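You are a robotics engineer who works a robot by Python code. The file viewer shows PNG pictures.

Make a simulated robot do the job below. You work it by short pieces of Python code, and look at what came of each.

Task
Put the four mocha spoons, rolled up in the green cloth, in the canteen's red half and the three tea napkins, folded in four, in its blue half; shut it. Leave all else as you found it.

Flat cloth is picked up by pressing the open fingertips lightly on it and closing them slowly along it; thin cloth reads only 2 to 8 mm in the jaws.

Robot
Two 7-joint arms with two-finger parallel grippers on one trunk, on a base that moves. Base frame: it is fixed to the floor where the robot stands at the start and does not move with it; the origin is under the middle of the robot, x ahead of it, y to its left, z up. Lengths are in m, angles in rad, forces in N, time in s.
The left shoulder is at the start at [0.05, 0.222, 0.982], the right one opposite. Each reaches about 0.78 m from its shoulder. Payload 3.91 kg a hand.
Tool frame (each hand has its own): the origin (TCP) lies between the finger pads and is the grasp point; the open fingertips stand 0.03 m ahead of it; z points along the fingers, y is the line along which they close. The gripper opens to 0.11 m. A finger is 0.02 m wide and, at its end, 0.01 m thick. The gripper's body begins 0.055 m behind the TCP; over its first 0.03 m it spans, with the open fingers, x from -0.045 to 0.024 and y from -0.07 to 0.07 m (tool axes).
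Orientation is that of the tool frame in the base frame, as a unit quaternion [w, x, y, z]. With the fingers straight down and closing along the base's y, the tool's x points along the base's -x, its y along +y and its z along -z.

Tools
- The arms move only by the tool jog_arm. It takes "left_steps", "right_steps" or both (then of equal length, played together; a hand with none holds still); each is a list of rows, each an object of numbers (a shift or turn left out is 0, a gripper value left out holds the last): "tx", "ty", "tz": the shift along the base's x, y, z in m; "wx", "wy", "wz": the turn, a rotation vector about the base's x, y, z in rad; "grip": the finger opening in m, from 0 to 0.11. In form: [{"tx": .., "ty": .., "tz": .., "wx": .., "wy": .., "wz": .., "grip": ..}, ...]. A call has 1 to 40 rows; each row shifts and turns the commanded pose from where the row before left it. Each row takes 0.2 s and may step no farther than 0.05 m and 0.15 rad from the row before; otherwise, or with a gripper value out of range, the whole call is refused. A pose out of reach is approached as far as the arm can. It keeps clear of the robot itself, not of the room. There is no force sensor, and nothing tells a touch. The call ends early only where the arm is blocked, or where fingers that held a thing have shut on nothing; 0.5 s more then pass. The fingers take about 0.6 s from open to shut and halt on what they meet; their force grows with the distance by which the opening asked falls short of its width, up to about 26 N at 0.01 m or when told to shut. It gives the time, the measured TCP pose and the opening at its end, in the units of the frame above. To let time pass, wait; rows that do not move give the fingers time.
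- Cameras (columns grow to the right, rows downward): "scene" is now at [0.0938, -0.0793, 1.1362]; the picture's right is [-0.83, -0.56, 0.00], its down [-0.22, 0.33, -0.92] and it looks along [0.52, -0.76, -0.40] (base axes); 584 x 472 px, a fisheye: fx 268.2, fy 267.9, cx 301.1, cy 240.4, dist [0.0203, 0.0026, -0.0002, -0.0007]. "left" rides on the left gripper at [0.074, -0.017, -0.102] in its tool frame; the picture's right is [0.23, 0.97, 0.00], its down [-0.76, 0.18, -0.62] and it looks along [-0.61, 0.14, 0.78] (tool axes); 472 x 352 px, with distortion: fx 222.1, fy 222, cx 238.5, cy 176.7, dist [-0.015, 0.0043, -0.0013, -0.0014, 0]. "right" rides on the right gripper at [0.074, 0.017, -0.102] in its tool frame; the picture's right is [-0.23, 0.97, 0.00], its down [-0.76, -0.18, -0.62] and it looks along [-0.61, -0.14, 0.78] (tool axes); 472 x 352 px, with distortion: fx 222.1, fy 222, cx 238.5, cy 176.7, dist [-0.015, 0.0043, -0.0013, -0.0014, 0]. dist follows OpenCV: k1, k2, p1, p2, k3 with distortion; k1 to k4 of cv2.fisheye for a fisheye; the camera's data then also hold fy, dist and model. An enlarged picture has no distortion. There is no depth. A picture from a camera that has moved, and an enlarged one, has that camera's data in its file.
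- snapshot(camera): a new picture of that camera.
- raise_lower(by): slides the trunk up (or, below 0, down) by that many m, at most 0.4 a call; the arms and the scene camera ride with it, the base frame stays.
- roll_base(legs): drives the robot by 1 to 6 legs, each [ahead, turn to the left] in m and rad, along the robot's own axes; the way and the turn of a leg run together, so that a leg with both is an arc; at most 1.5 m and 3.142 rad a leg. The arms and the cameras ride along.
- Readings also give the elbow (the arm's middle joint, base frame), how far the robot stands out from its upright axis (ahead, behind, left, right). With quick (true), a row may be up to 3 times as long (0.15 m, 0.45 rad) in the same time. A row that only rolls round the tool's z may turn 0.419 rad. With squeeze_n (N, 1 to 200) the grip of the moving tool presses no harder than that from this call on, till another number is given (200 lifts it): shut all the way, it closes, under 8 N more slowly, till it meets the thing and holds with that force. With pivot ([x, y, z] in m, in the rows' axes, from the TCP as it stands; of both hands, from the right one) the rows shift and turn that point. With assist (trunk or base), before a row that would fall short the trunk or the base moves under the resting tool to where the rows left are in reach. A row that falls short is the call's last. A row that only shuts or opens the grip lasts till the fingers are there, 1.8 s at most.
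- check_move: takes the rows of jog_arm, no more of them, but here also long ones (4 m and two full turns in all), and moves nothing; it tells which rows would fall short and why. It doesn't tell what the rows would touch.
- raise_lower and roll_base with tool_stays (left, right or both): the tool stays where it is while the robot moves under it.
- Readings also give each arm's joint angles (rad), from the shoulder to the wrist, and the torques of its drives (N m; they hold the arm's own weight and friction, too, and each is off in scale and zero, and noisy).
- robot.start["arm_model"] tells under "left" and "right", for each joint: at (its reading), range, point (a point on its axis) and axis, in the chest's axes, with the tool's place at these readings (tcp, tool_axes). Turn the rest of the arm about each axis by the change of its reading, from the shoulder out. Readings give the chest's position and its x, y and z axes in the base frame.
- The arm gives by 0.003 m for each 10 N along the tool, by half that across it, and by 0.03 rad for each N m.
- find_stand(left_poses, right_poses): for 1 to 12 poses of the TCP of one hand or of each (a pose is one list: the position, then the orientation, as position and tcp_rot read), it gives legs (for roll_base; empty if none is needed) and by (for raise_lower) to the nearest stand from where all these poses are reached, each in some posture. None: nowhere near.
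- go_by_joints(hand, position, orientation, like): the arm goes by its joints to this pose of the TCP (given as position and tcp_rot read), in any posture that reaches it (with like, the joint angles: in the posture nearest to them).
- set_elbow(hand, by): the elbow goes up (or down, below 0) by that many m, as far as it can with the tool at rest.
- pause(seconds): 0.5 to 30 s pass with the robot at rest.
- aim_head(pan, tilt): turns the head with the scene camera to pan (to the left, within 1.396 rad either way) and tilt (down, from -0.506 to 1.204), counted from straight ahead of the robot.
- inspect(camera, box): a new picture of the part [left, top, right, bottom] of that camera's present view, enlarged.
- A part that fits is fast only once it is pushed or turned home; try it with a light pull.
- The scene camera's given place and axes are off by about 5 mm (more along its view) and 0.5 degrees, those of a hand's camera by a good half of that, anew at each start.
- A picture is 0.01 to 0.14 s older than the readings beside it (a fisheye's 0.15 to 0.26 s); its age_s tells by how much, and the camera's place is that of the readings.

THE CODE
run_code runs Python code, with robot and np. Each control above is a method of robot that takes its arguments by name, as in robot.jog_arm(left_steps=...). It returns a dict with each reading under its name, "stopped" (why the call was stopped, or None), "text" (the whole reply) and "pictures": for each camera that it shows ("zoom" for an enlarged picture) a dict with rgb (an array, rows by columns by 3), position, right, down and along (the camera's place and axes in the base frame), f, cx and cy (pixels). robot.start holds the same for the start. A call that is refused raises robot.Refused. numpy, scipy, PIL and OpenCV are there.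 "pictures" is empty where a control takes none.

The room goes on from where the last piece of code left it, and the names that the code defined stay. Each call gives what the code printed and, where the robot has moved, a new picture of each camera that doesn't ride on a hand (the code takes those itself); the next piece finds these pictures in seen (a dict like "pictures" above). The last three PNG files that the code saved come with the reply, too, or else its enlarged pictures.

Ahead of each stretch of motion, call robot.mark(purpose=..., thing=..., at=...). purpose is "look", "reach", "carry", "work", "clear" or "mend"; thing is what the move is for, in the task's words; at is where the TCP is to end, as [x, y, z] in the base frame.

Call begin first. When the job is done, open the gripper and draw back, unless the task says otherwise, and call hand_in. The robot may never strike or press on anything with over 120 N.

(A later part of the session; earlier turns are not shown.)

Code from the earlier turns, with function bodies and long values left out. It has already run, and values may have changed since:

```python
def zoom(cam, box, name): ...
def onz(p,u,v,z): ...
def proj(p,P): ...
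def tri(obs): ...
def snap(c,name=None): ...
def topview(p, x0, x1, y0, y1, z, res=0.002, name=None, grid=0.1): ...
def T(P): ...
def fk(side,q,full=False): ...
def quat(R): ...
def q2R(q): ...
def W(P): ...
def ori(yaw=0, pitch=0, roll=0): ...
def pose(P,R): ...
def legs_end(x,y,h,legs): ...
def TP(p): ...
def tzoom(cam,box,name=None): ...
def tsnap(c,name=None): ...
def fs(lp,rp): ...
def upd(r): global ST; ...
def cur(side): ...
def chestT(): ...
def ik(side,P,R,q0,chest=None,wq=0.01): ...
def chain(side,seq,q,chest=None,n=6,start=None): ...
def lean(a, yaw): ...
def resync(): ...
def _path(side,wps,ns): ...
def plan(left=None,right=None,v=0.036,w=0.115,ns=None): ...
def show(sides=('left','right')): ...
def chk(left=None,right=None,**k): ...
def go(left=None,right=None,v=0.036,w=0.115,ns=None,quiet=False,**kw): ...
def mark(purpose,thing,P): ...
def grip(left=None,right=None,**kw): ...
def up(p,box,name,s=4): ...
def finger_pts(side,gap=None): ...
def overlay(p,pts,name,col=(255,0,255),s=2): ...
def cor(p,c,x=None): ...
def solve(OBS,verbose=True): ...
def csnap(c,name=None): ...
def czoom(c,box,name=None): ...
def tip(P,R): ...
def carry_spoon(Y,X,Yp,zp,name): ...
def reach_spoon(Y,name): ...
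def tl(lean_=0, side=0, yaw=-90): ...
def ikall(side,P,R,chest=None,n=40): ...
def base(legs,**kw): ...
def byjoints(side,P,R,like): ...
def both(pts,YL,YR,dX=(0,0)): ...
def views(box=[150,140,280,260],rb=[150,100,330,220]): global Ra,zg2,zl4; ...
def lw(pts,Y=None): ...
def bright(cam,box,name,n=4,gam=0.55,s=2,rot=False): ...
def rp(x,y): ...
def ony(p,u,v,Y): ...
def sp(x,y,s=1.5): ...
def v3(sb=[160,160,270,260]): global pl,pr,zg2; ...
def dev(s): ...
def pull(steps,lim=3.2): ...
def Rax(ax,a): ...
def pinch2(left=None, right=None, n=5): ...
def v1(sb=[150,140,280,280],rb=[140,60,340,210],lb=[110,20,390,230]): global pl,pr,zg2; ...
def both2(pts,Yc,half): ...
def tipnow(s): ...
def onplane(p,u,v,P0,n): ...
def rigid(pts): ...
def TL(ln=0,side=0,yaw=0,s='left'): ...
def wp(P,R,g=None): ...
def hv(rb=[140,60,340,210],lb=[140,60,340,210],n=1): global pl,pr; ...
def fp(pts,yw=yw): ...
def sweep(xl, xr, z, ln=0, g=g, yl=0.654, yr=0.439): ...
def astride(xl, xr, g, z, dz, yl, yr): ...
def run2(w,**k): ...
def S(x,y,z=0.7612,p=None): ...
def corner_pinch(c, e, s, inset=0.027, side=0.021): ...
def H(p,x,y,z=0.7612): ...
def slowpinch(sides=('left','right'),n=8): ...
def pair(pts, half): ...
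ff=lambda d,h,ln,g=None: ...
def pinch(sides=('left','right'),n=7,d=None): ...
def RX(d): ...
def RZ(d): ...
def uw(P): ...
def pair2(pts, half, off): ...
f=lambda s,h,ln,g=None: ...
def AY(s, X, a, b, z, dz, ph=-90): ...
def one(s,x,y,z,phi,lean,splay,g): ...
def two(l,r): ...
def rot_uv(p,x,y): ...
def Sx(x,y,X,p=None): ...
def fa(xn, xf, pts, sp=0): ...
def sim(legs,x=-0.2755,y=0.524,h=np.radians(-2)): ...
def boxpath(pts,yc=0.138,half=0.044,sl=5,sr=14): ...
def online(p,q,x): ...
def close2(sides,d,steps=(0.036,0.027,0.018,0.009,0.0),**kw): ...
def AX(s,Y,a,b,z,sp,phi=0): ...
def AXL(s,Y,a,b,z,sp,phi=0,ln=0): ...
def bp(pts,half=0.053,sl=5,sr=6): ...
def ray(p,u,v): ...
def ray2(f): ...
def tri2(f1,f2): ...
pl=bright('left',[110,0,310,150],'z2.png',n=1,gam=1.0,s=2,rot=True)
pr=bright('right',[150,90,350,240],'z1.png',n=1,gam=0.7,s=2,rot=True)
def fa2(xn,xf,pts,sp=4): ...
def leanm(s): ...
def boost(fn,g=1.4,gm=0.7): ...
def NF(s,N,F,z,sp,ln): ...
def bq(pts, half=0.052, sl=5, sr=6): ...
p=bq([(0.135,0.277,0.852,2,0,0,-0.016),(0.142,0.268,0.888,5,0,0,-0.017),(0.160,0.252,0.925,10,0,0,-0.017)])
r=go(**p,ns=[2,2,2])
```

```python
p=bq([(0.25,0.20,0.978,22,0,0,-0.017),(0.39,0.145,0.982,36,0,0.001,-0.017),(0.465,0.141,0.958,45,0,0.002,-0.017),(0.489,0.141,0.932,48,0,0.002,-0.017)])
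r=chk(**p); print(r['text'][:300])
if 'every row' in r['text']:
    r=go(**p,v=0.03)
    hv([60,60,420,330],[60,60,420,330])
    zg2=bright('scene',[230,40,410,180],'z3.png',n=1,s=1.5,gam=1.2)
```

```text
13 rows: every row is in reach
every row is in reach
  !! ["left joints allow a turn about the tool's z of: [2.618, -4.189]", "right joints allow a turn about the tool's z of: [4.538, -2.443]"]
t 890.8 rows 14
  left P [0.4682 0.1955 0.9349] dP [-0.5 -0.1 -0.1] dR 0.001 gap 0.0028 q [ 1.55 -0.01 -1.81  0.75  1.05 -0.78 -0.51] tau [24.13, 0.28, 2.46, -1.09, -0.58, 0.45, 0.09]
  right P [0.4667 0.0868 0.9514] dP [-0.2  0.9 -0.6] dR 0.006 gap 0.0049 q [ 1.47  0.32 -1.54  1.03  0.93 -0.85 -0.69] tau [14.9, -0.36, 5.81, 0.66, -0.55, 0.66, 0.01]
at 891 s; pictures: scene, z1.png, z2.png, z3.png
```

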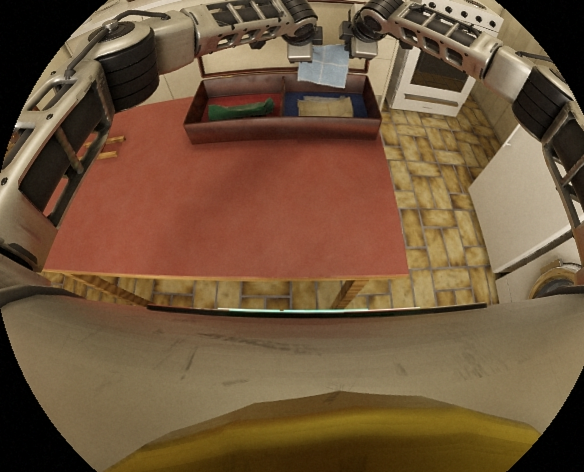

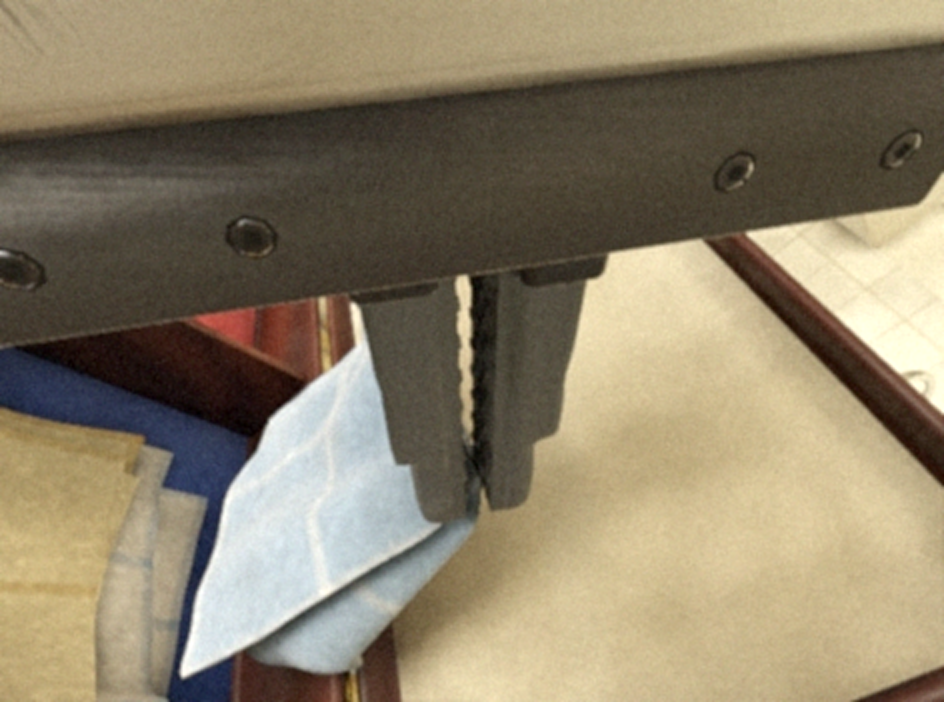

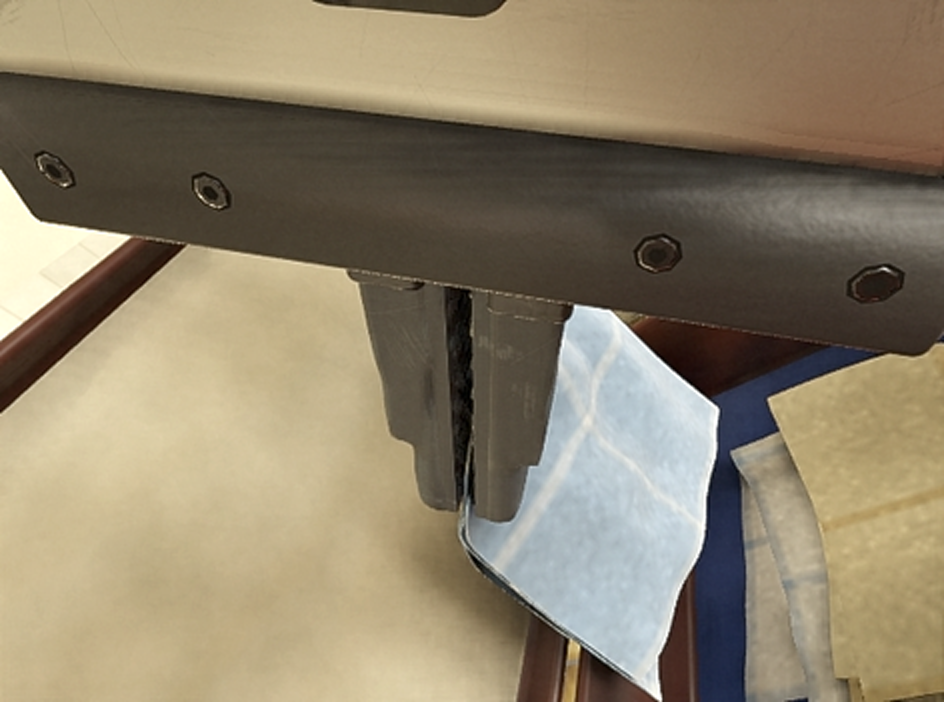

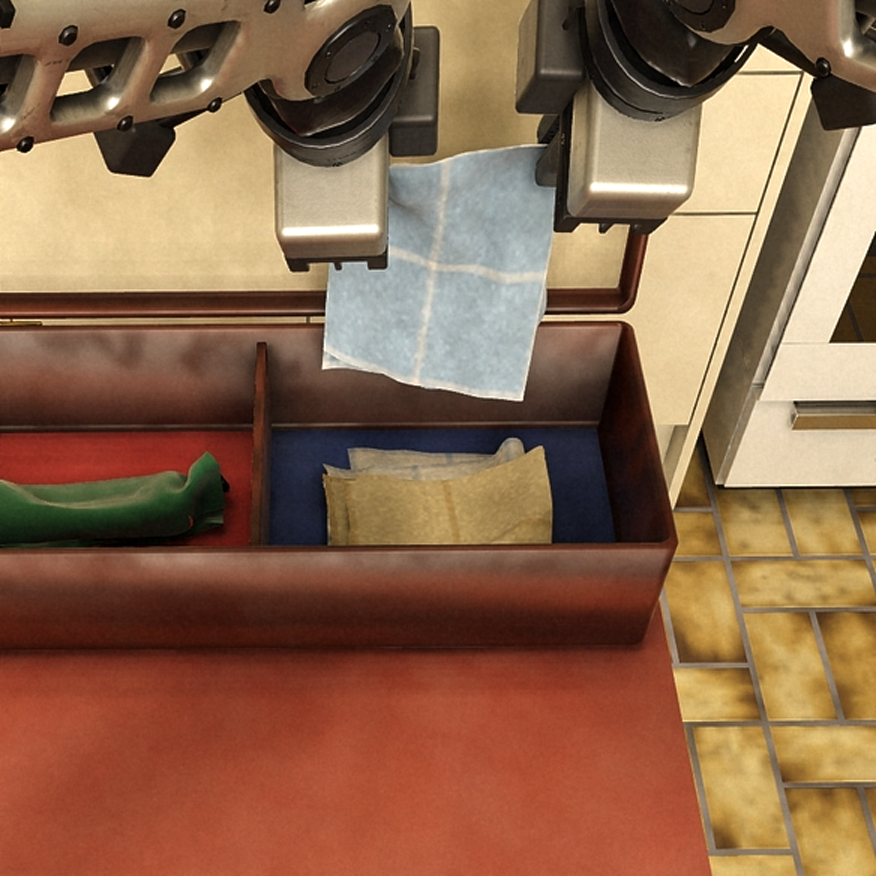

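```python
print('nearR',tri2(lambda z:S(522,400,z),lambda z:H(pr,183,677,z)),tri2(lambda z:H(pl,718,410,z),lambda z:H(pr,183,677,z)))
print('nearL low',tri2(lambda z:S(322,369,z),lambda z:H(pl,661,701,z)),tri2(lambda z:S(322,369,z),lambda z:H(pr,270,417,z)))
print('farR',tri2(lambda z:S(547,305,z),lambda z:H(pr,360,665,z)))
print('mid hem',tri2(lambda z:S(419,384,z),lambda z:H(pl,703,530,z)))
print('yellow R corner',tri2(lambda z:S(543,446,z),lambda z:H(pl,768,399,z)),'white',tri2(lambda z:S(515,438,z),lambda z:H(pl,731,452,z)))
print('yellow L corner',tri2(lambda z:S(327,473,z),lambda z:H(pr,143,436,z)))
```

```text
nearR (array([0.4772, 0.0888, 0.8097]), 0.0002) (array([0.4772, 0.0884, 0.8107]), 0.0008)
nearL low (array([0.5013, 0.2107, 0.8151]), 0.0028) (array([0.5   , 0.2123, 0.8161]), 0.0024)
farR (array([0.5156, 0.0787, 0.8458]), 0.0079)
mid hem (array([0.4837, 0.152 , 0.8163]), 0.0014)
yellow R corner (array([0.4633, 0.0732, 0.7907]), 0.0017) white (array([0.4878, 0.0867, 0.7796]), 0.0031)
yellow L corner (array([0.4585, 0.2097, 0.7769]), 0.0021)
at 891 s; pictures: none, as the robot has not moved
```

```python
mark('carry','blue tea napkin',(0.37,0.141,0.825))
def arc(th,lnR,lnL,half,g=0.0):
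    t=np.radians(th)
    R=one('right',0.485-0.1215*np.sin(t),0.141-half,0.781+0.1215*np.cos(t),0,lnR,6,g)
    L=one('left',0.490-0.104*np.sin(t),0.141+half,0.781+0.104*np.cos(t),0,lnL,5,g)
    return L,R
A=[arc(0,48,48,0.052),arc(12,46,46,0.052),arc(26,42,43,0.0518),arc(40,37,39,0.0515),arc(54,31,35,0.0512)]
p=dict(left=[a[0] for a in A],right=[a[1] for a in A])
r=chk(**p); print(r['text'][:300])
if 'every row' in r['text']:
    r=go(**p,ns=[2,2,2,2,2])
    hv([0,40,400,340],[72,40,472,340])
    zg2=bright('scene',[230,40,410,180],'z3.png',n=1,s=1.5,gam=1.2)
```

```text
5 rows: every row is in reach
every row is in reach
  !! ["left joints allow a turn about the tool's z of: [2.618, -4.189]", "right joints allow a turn about the tool's z of: [2.793, -2.443]"]
t 893.9 rows 10
  left P [0.3877 0.1954 0.867 ] dP [-1.   0.6  0.4] dR 0.001 gap 0.0028 q [ 1.52  0.11 -1.85  1.09  1.09 -0.93 -0.36] tau [21.9, -0.75, 3.36, -1.39, -0.37, 0.21, 0.0]
  right P [0.3714 0.0872 0.8767] dP [ 0.   0.5 -1.3] dR 0.005 gap 0.0049 q [ 1.38  0.46 -1.54  1.35  1.02 -1.06 -0.59] tau [13.96, -0.44, 6.54, 0.91, -0.35, 0.32, -0.02]
at 894 s; pictures: scene, z1.png, z2.png, z3.png
```

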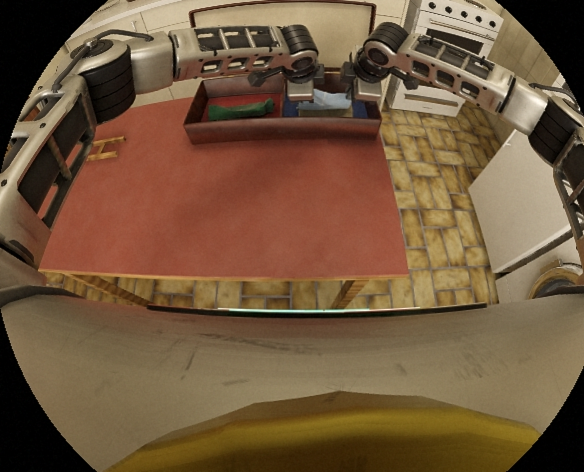

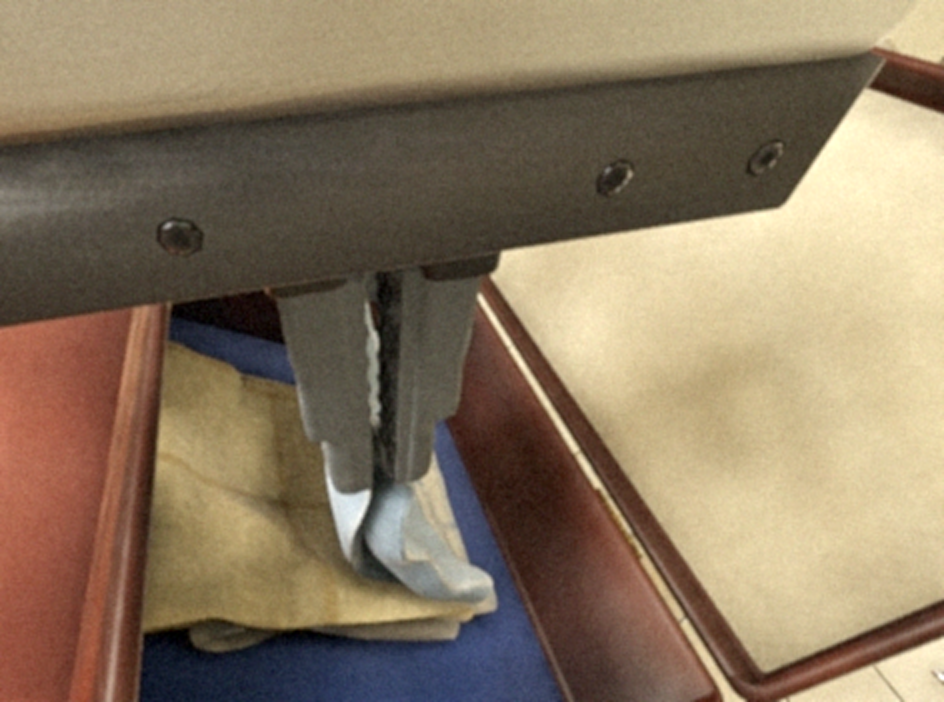

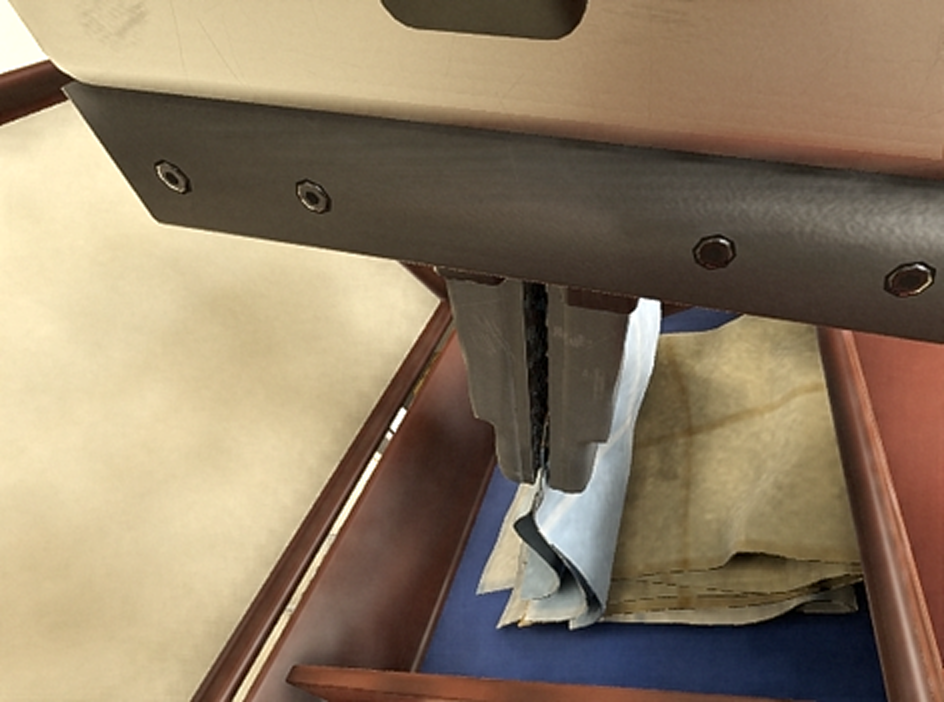

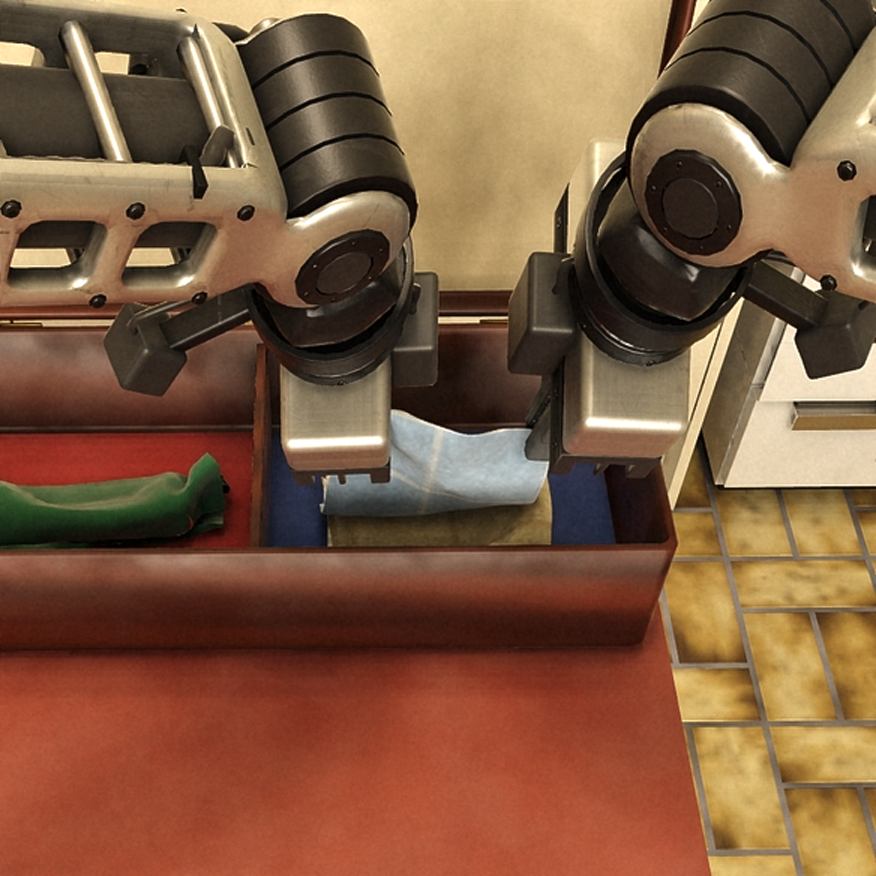

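```python
print('L hems',H(pl,570,629,0.783),H(pl,527,622,0.783),H(pl,522,595,0.787),'bend',H(pl,605,612,0.785))
print('R far corner',H(pr,492,590,0.793),'R bend',H(pr,360,572,0.79))
hv([170,90,290,180],[170,60,290,150]); boost('z2.png',1.15,0.7); boost('z1.png',1.15,0.7)
```

```text
L hems [0.4304 0.2163 0.783 ] [0.4501 0.2139 0.783 ] [0.4523 0.2056 0.787 ] bend [0.4162 0.2114 0.785 ]
R far corner [0.4737 0.0808 0.793 ] R bend [0.4132 0.0887 0.79  ]
at 894 s; pictures: z2.png, z1.png
```

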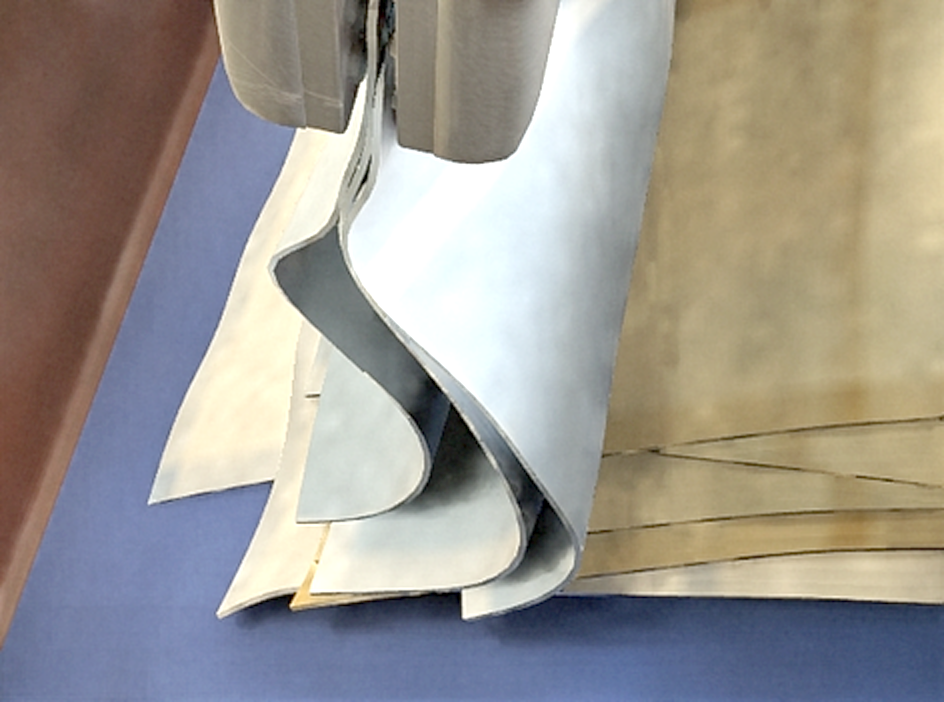

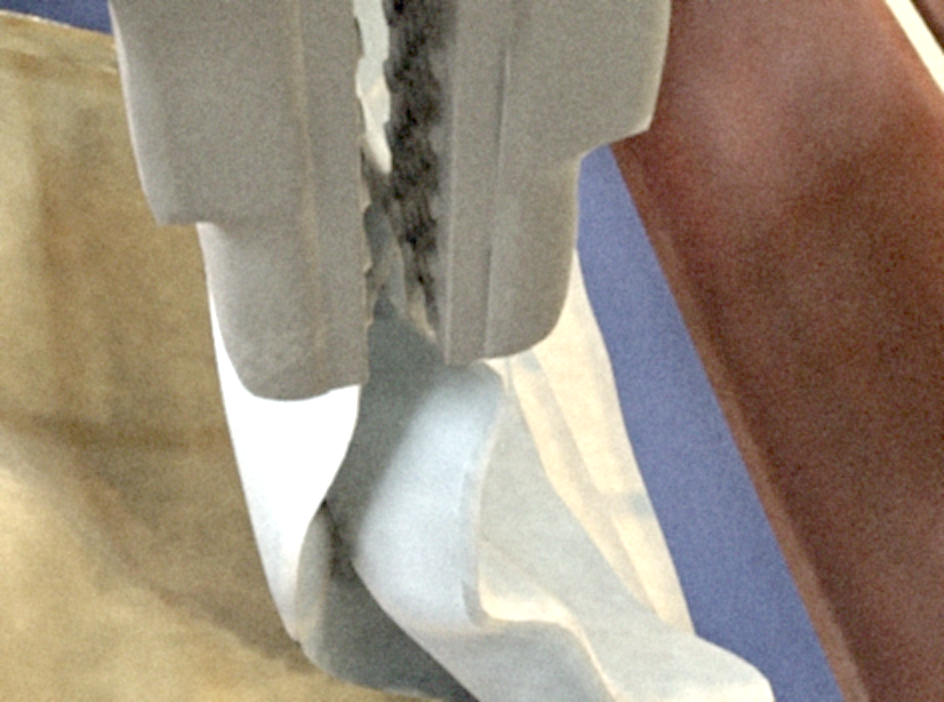

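```python
def RL(r,l,half=0.0515,gr=0.0,gl=0.0,y=0.141):
    return one('left',l[0],y+half,l[1],0,l[2],5,gl),one('right',r[0],y-half,r[1],0,r[2],6,gr)
A=[RL((0.374,0.835,24),(0.386,0.828,27)),RL((0.365,0.818,16),(0.371,0.813,20)),RL((0.3625,0.805,10),(0.365,0.802,14)),RL((0.365,0.800,10),(0.374,0.798,16))]
p=dict(left=[a[0] for a in A],right=[a[1] for a in A])
r=chk(**p); print(r['text'][:300])
if 'every row' in r['text']:
    r=go(**p,ns=[2,2,2,1])
    hv([40,40,340,265],[130,40,430,265]); boost('z2.png',1.1,0.75); boost('z1.png',1.1,0.75)
    zg2=bright('scene',[230,40,410,180],'z3.png',n=1,s=1.5,gam=1.2)
```

```text
6 rows: every row is in reach
every row is in reach
  !! ["left joints allow a turn about the tool's z of: [2.269, -3.665]", "right joints allow a turn about the tool's z of: [4.014, -2.094]"]
t 895.9 rows 7
  left P [0.3652 0.1956 0.827 ] dP [-0.5  0.5  0.3] dR 0.003 gap 0.0028 q [ 1.43  0.01 -1.76  0.8   1.44 -1.08 -0.72] tau [21.99, -0.19, 3.01, -0.33, -0.22, 0.29, 0.12]
  right P [0.3597 0.0869 0.8292] dP [-0.1  0.6 -0.2] dR 0.007 gap 0.0046 q [ 1.33  0.29 -1.49  0.96  1.35 -1.24 -0.91] tau [14.61, 0.16, 5.19, 1.59, -0.15, 0.29, 0.04]
at 896 s; pictures: scene, z2.png, z1.png, z3.png
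```

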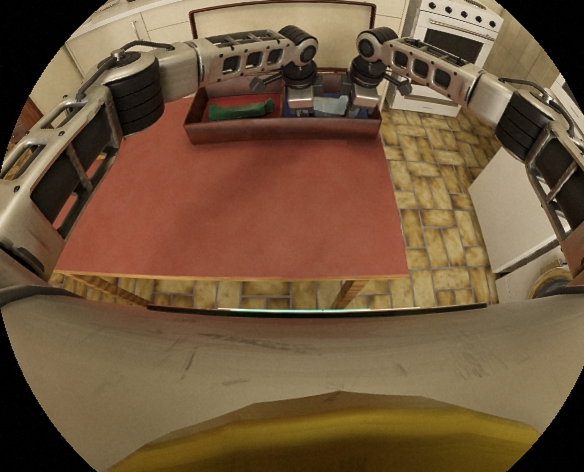

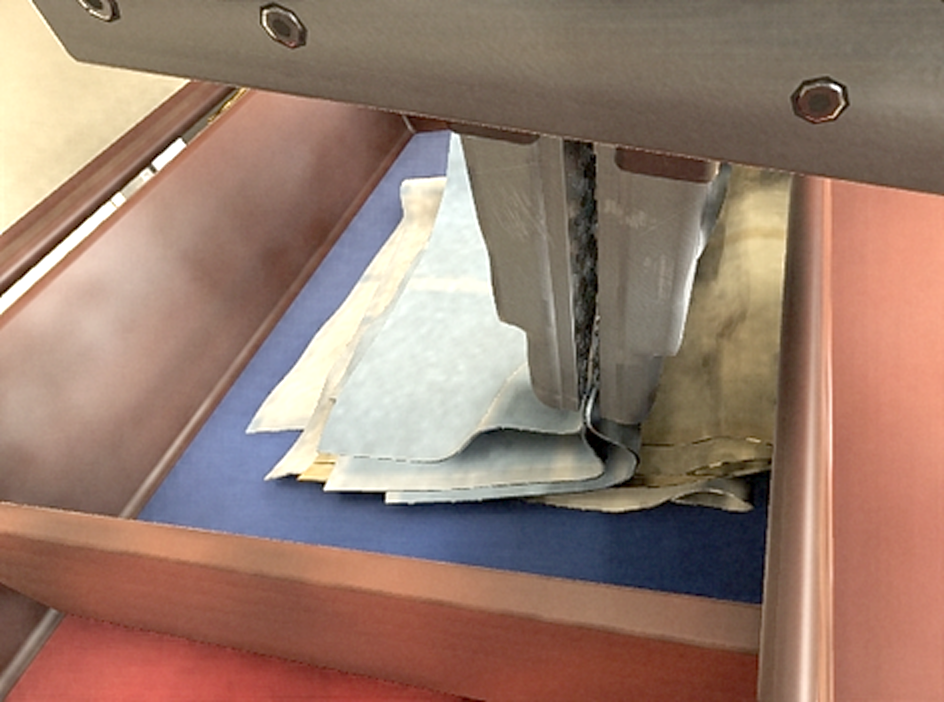

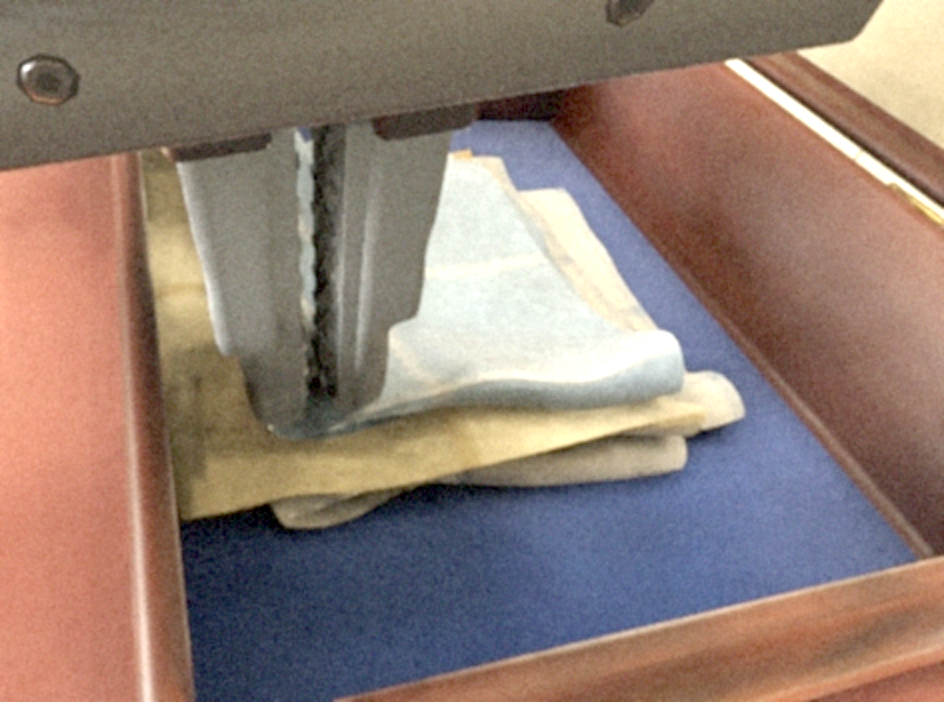

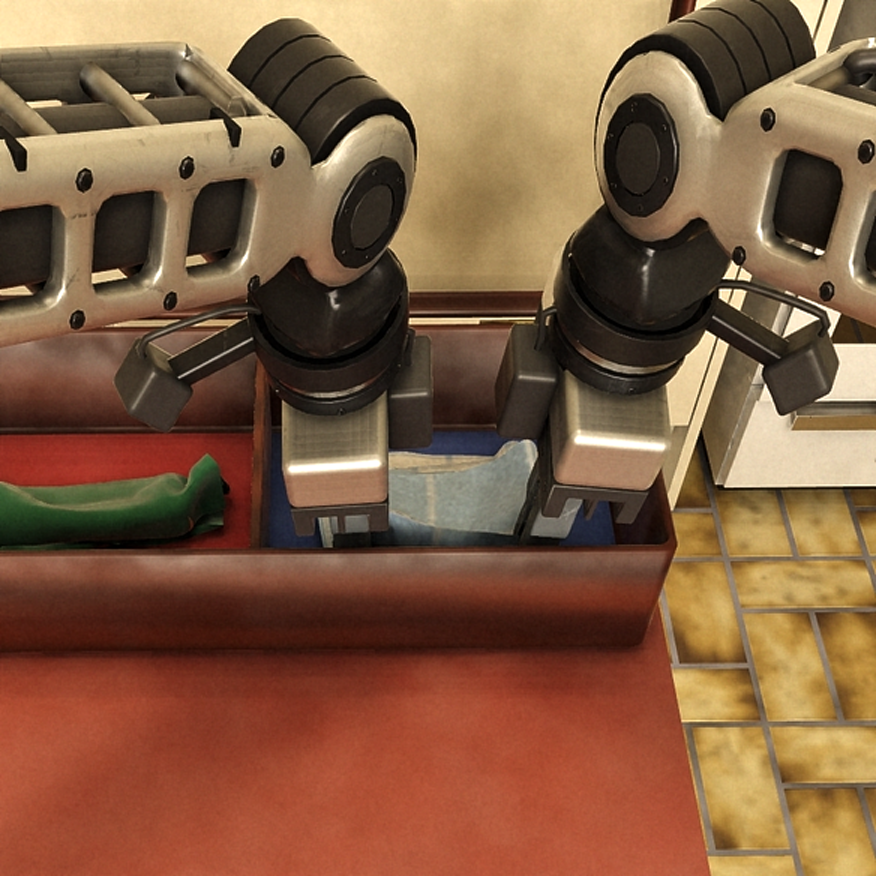

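```python
print('L hems',H(pl,386,502,0.781),H(pl,323,490,0.782),H(pl,318,452,0.786),'bend',H(pl,636,465,0.787))
print('R',H(pr,682,370,0.797),H(pr,270,430,0.79))
A=[RL((0.369,0.7975,12),(0.378,0.792,18)),RL((0.375,0.797,15),(0.387,0.790,21)),RL((0.381,0.797,18),(0.396,0.790,23))]
p=dict(left=[a[0] for a in A],right=[a[1] for a in A])
r=go(**p,ns=[1,1,1])
hv([40,40,340,265],[130,40,430,265]); boost('z2.png',1.1,0.75); boost('z1.png',1.1,0.75)
zg2=bright('scene',[230,40,410,180],'z3.png',n=1,s=1.5,gam=1.2)
```

```text
L hems [0.4261 0.2178 0.781 ] [0.4444 0.2171 0.782 ] [0.4482 0.2093 0.786 ] bend [0.3658 0.2066 0.787 ]
R [0.4589 0.0841 0.797 ] [0.3555 0.0849 0.79  ]
  !! ["left joints allow a turn about the tool's z of: [2.269, -3.665]", "right joints allow a turn about the tool's z of: [4.538, -2.094]"]
t 896.9 rows 3
  left P [0.3837 0.1957 0.8178] dP [-0.6  0.5  0.3] dR 0.004 gap 0.0028 q [ 1.41  0.01 -1.8   0.8   1.33 -0.97 -0.65] tau [23.29, -0.22, 2.26, -0.69, -0.32, 0.39, 0.05]
  right P [0.3719 0.0869 0.8247] dP [ 0.1  0.6 -0.7] dR 0.003 gap 0.0046 q [ 1.33  0.33 -1.55  1.05  1.26 -1.1  -0.82] tau [14.86, -0.13, 5.8, 1.35, -0.17, 0.26, 0.02]
at 897 s; pictures: scene, z2.png, z1.png, z3.png
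```

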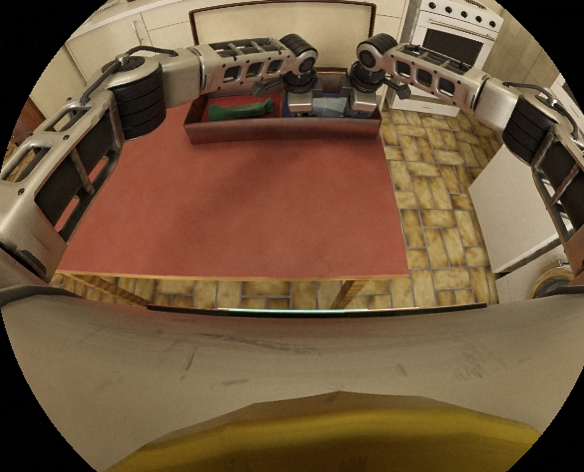

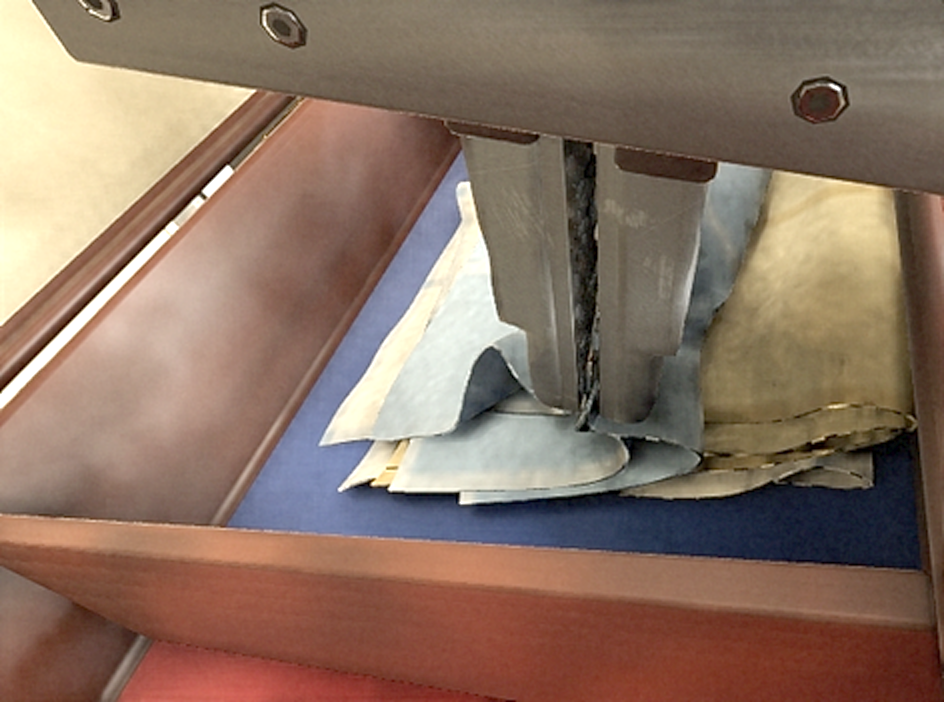

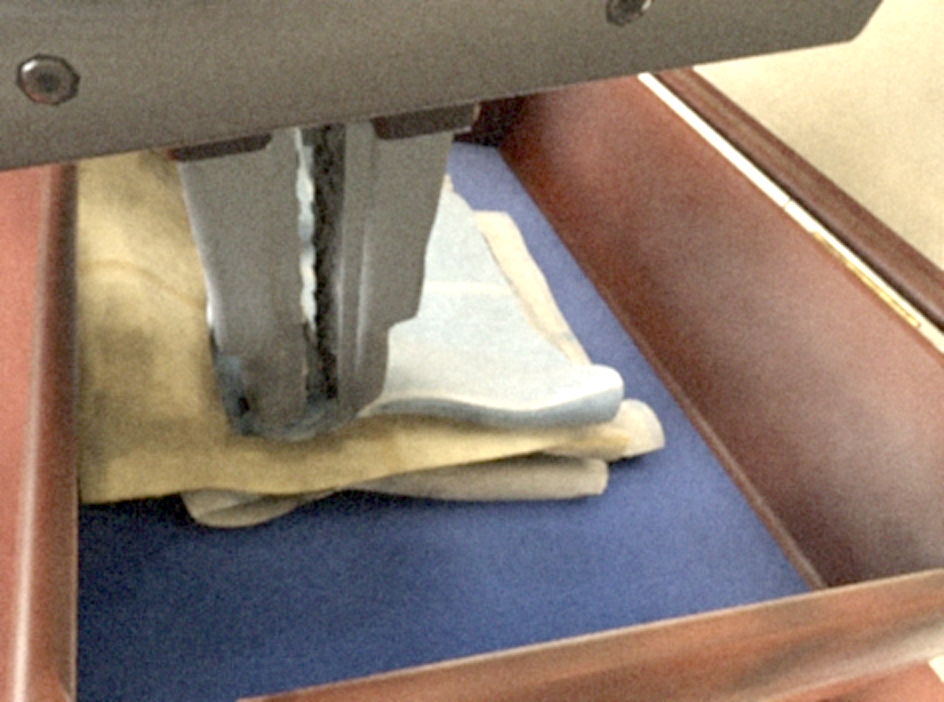

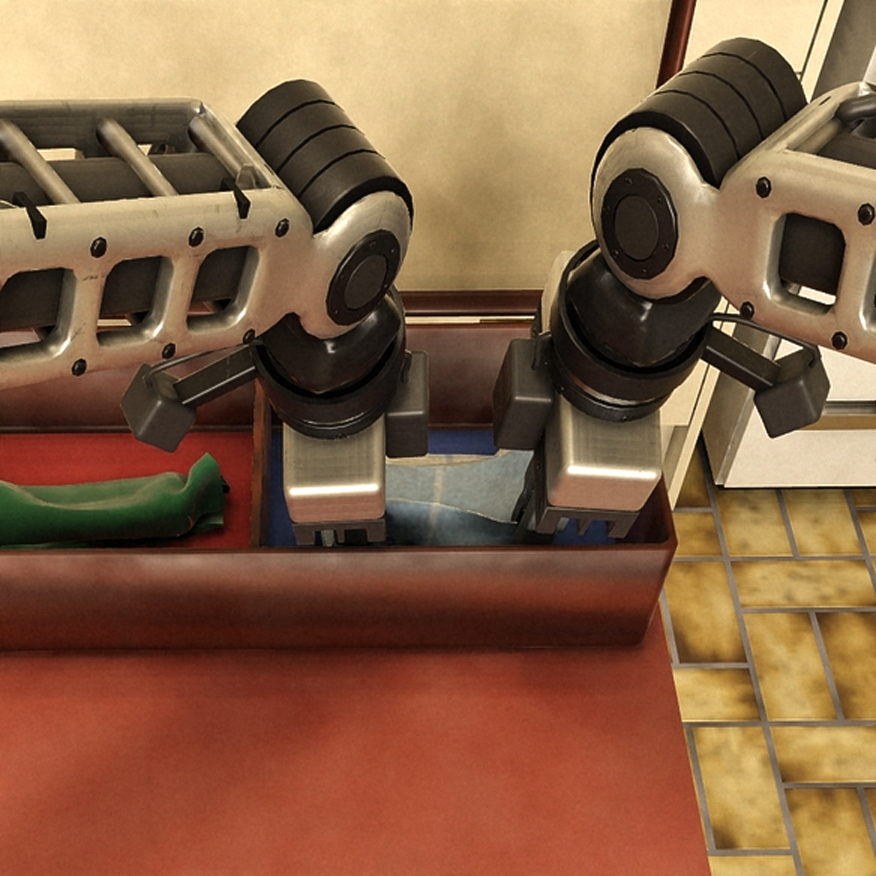

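```python
mark('mend','blue tea napkin',(0.475,0.141,0.95))
A=[RL((0.378,0.815,19),(0.390,0.808,23)),RL((0.383,0.843,24),(0.394,0.836,27)),RL((0.410,0.882,33),(0.417,0.870,35),0.052),RL((0.447,0.916,42),(0.452,0.902,43),0.052),RL((0.495,0.926,50),(0.497,0.909,50),0.052)]
p=dict(left=[a[0] for a in A],right=[a[1] for a in A])
r=chk(**p); print(r['text'][:300])
if 'every row' in r['text']:
    r=go(**p,ns=[1,2,2,2,3])
    hv([60,40,420,310],[60,40,420,310])
    zg2=bright('scene',[230,40,410,180],'z3.png',n=1,s=1.5,gam=1.2)
```

```text
8 rows: every row is in reach
every row is in reach
  !! ["left joints allow a turn about the tool's z of: [2.618, -4.189]", "right joints allow a turn about the tool's z of: [4.538, -2.618]"]
t 899.3 rows 10
  left P [0.4736 0.1968 0.9283] dP [-0.5  1.2  0.1] dR 0.001 gap 0.0028 q [ 1.53 -0.02 -1.83  0.73  1.   -0.74 -0.47] tau [23.7, -0.6, 2.52, -0.87, -0.6, 0.66, 0.06]
  right P [0.4719 0.0872 0.9447] dP [-0.2  1.3 -0.5] dR 0.005 gap 0.0046 q [ 1.44  0.32 -1.53  1.02  0.86 -0.8  -0.65] tau [15.14, 0.17, 5.54, 1.12, -0.57, 0.5, 0.02]
at 900 s; pictures: scene, z1.png, z2.png, z3.png
```

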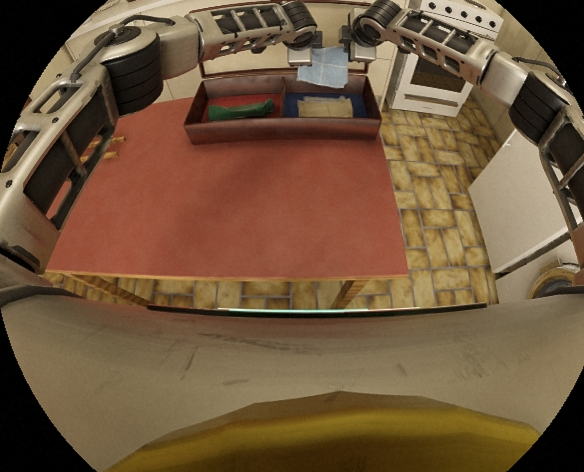

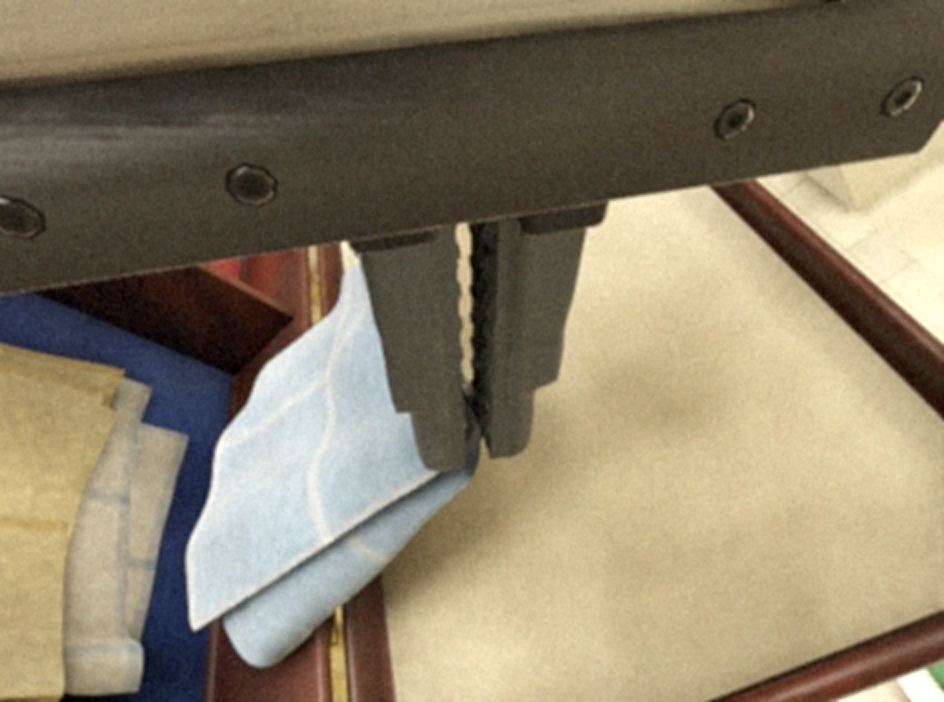

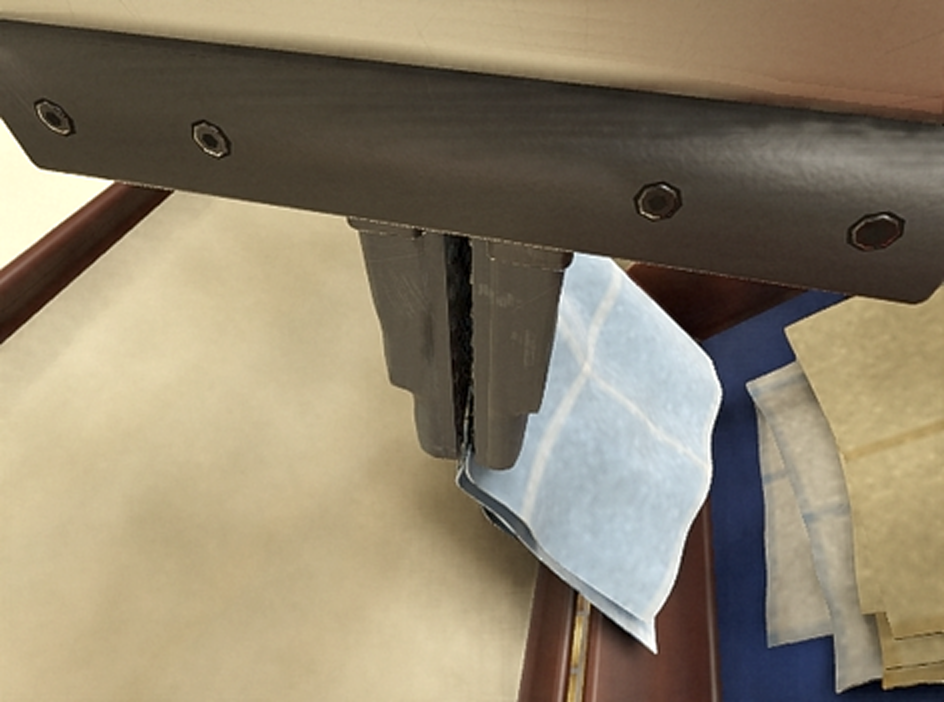

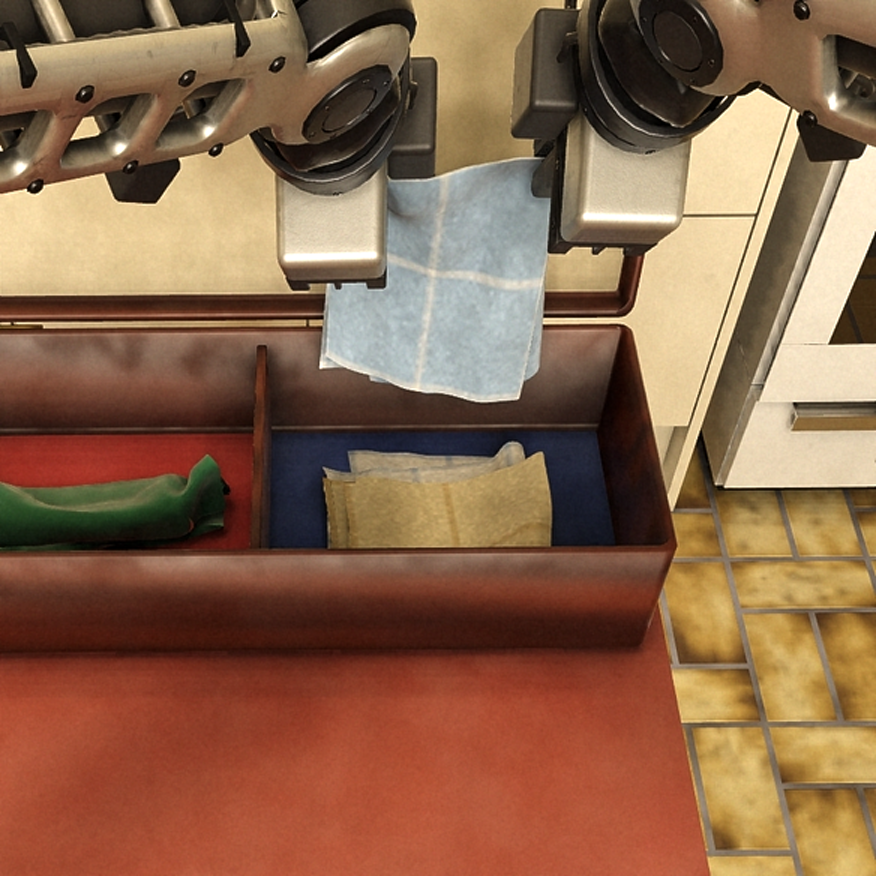

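```python
mark('carry','blue tea napkin',(0.37,0.141,0.825))
A=[RL((0.485,0.906,48),(0.483,0.889,48),0.052),RL((0.465,0.896,45),(0.468,0.876,45),0.052),RL((0.442,0.871,40),(0.449,0.854,41)),RL((0.411,0.838,31),(0.423,0.826,34)),RL((0.383,0.811,20),(0.401,0.805,27)),RL((0.369,0.800,14),(0.388,0.795,23))]
p=dict(left=[a[0] for a in A],right=[a[1] for a in A])
r=chk(**p); print(r['text'][:300])
if 'every row' in r['text']:
    r=go(**p,ns=[2,2,2,2,2,2])
    hv([40,40,340,265],[130,40,430,265]); boost('z2.png',1.1,0.75); boost('z1.png',1.1,0.75)
    zg2=bright('scene',[230,40,410,180],'z3.png',n=1,s=1.5,gam=1.2)
```

```text
8 rows: every row is in reach
every row is in reach
  !! ["left joints allow a turn about the tool's z of: [2.269, -3.665]", "right joints allow a turn about the tool's z of: [4.014, -2.094]"]
t 902.8 rows 12
  left P [0.3762 0.1961 0.8227] dP [-0.1  1.   0.2] dR 0.002 gap 0.0028 q [ 1.42  0.04 -1.8   0.88  1.31 -0.98 -0.61] tau [21.87, -1.44, 3.05, -0.83, -0.23, 0.3, 0.03]
  right P [0.3618 0.0869 0.8284] dP [-0.   0.6 -0.5] dR 0.003 gap 0.0046 q [ 1.33  0.33 -1.52  1.04  1.3  -1.18 -0.85] tau [14.29, -0.87, 5.83, 0.99, -0.02, 0.21, -0.05]
at 903 s; pictures: scene, z2.png, z1.png, z3.png
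```

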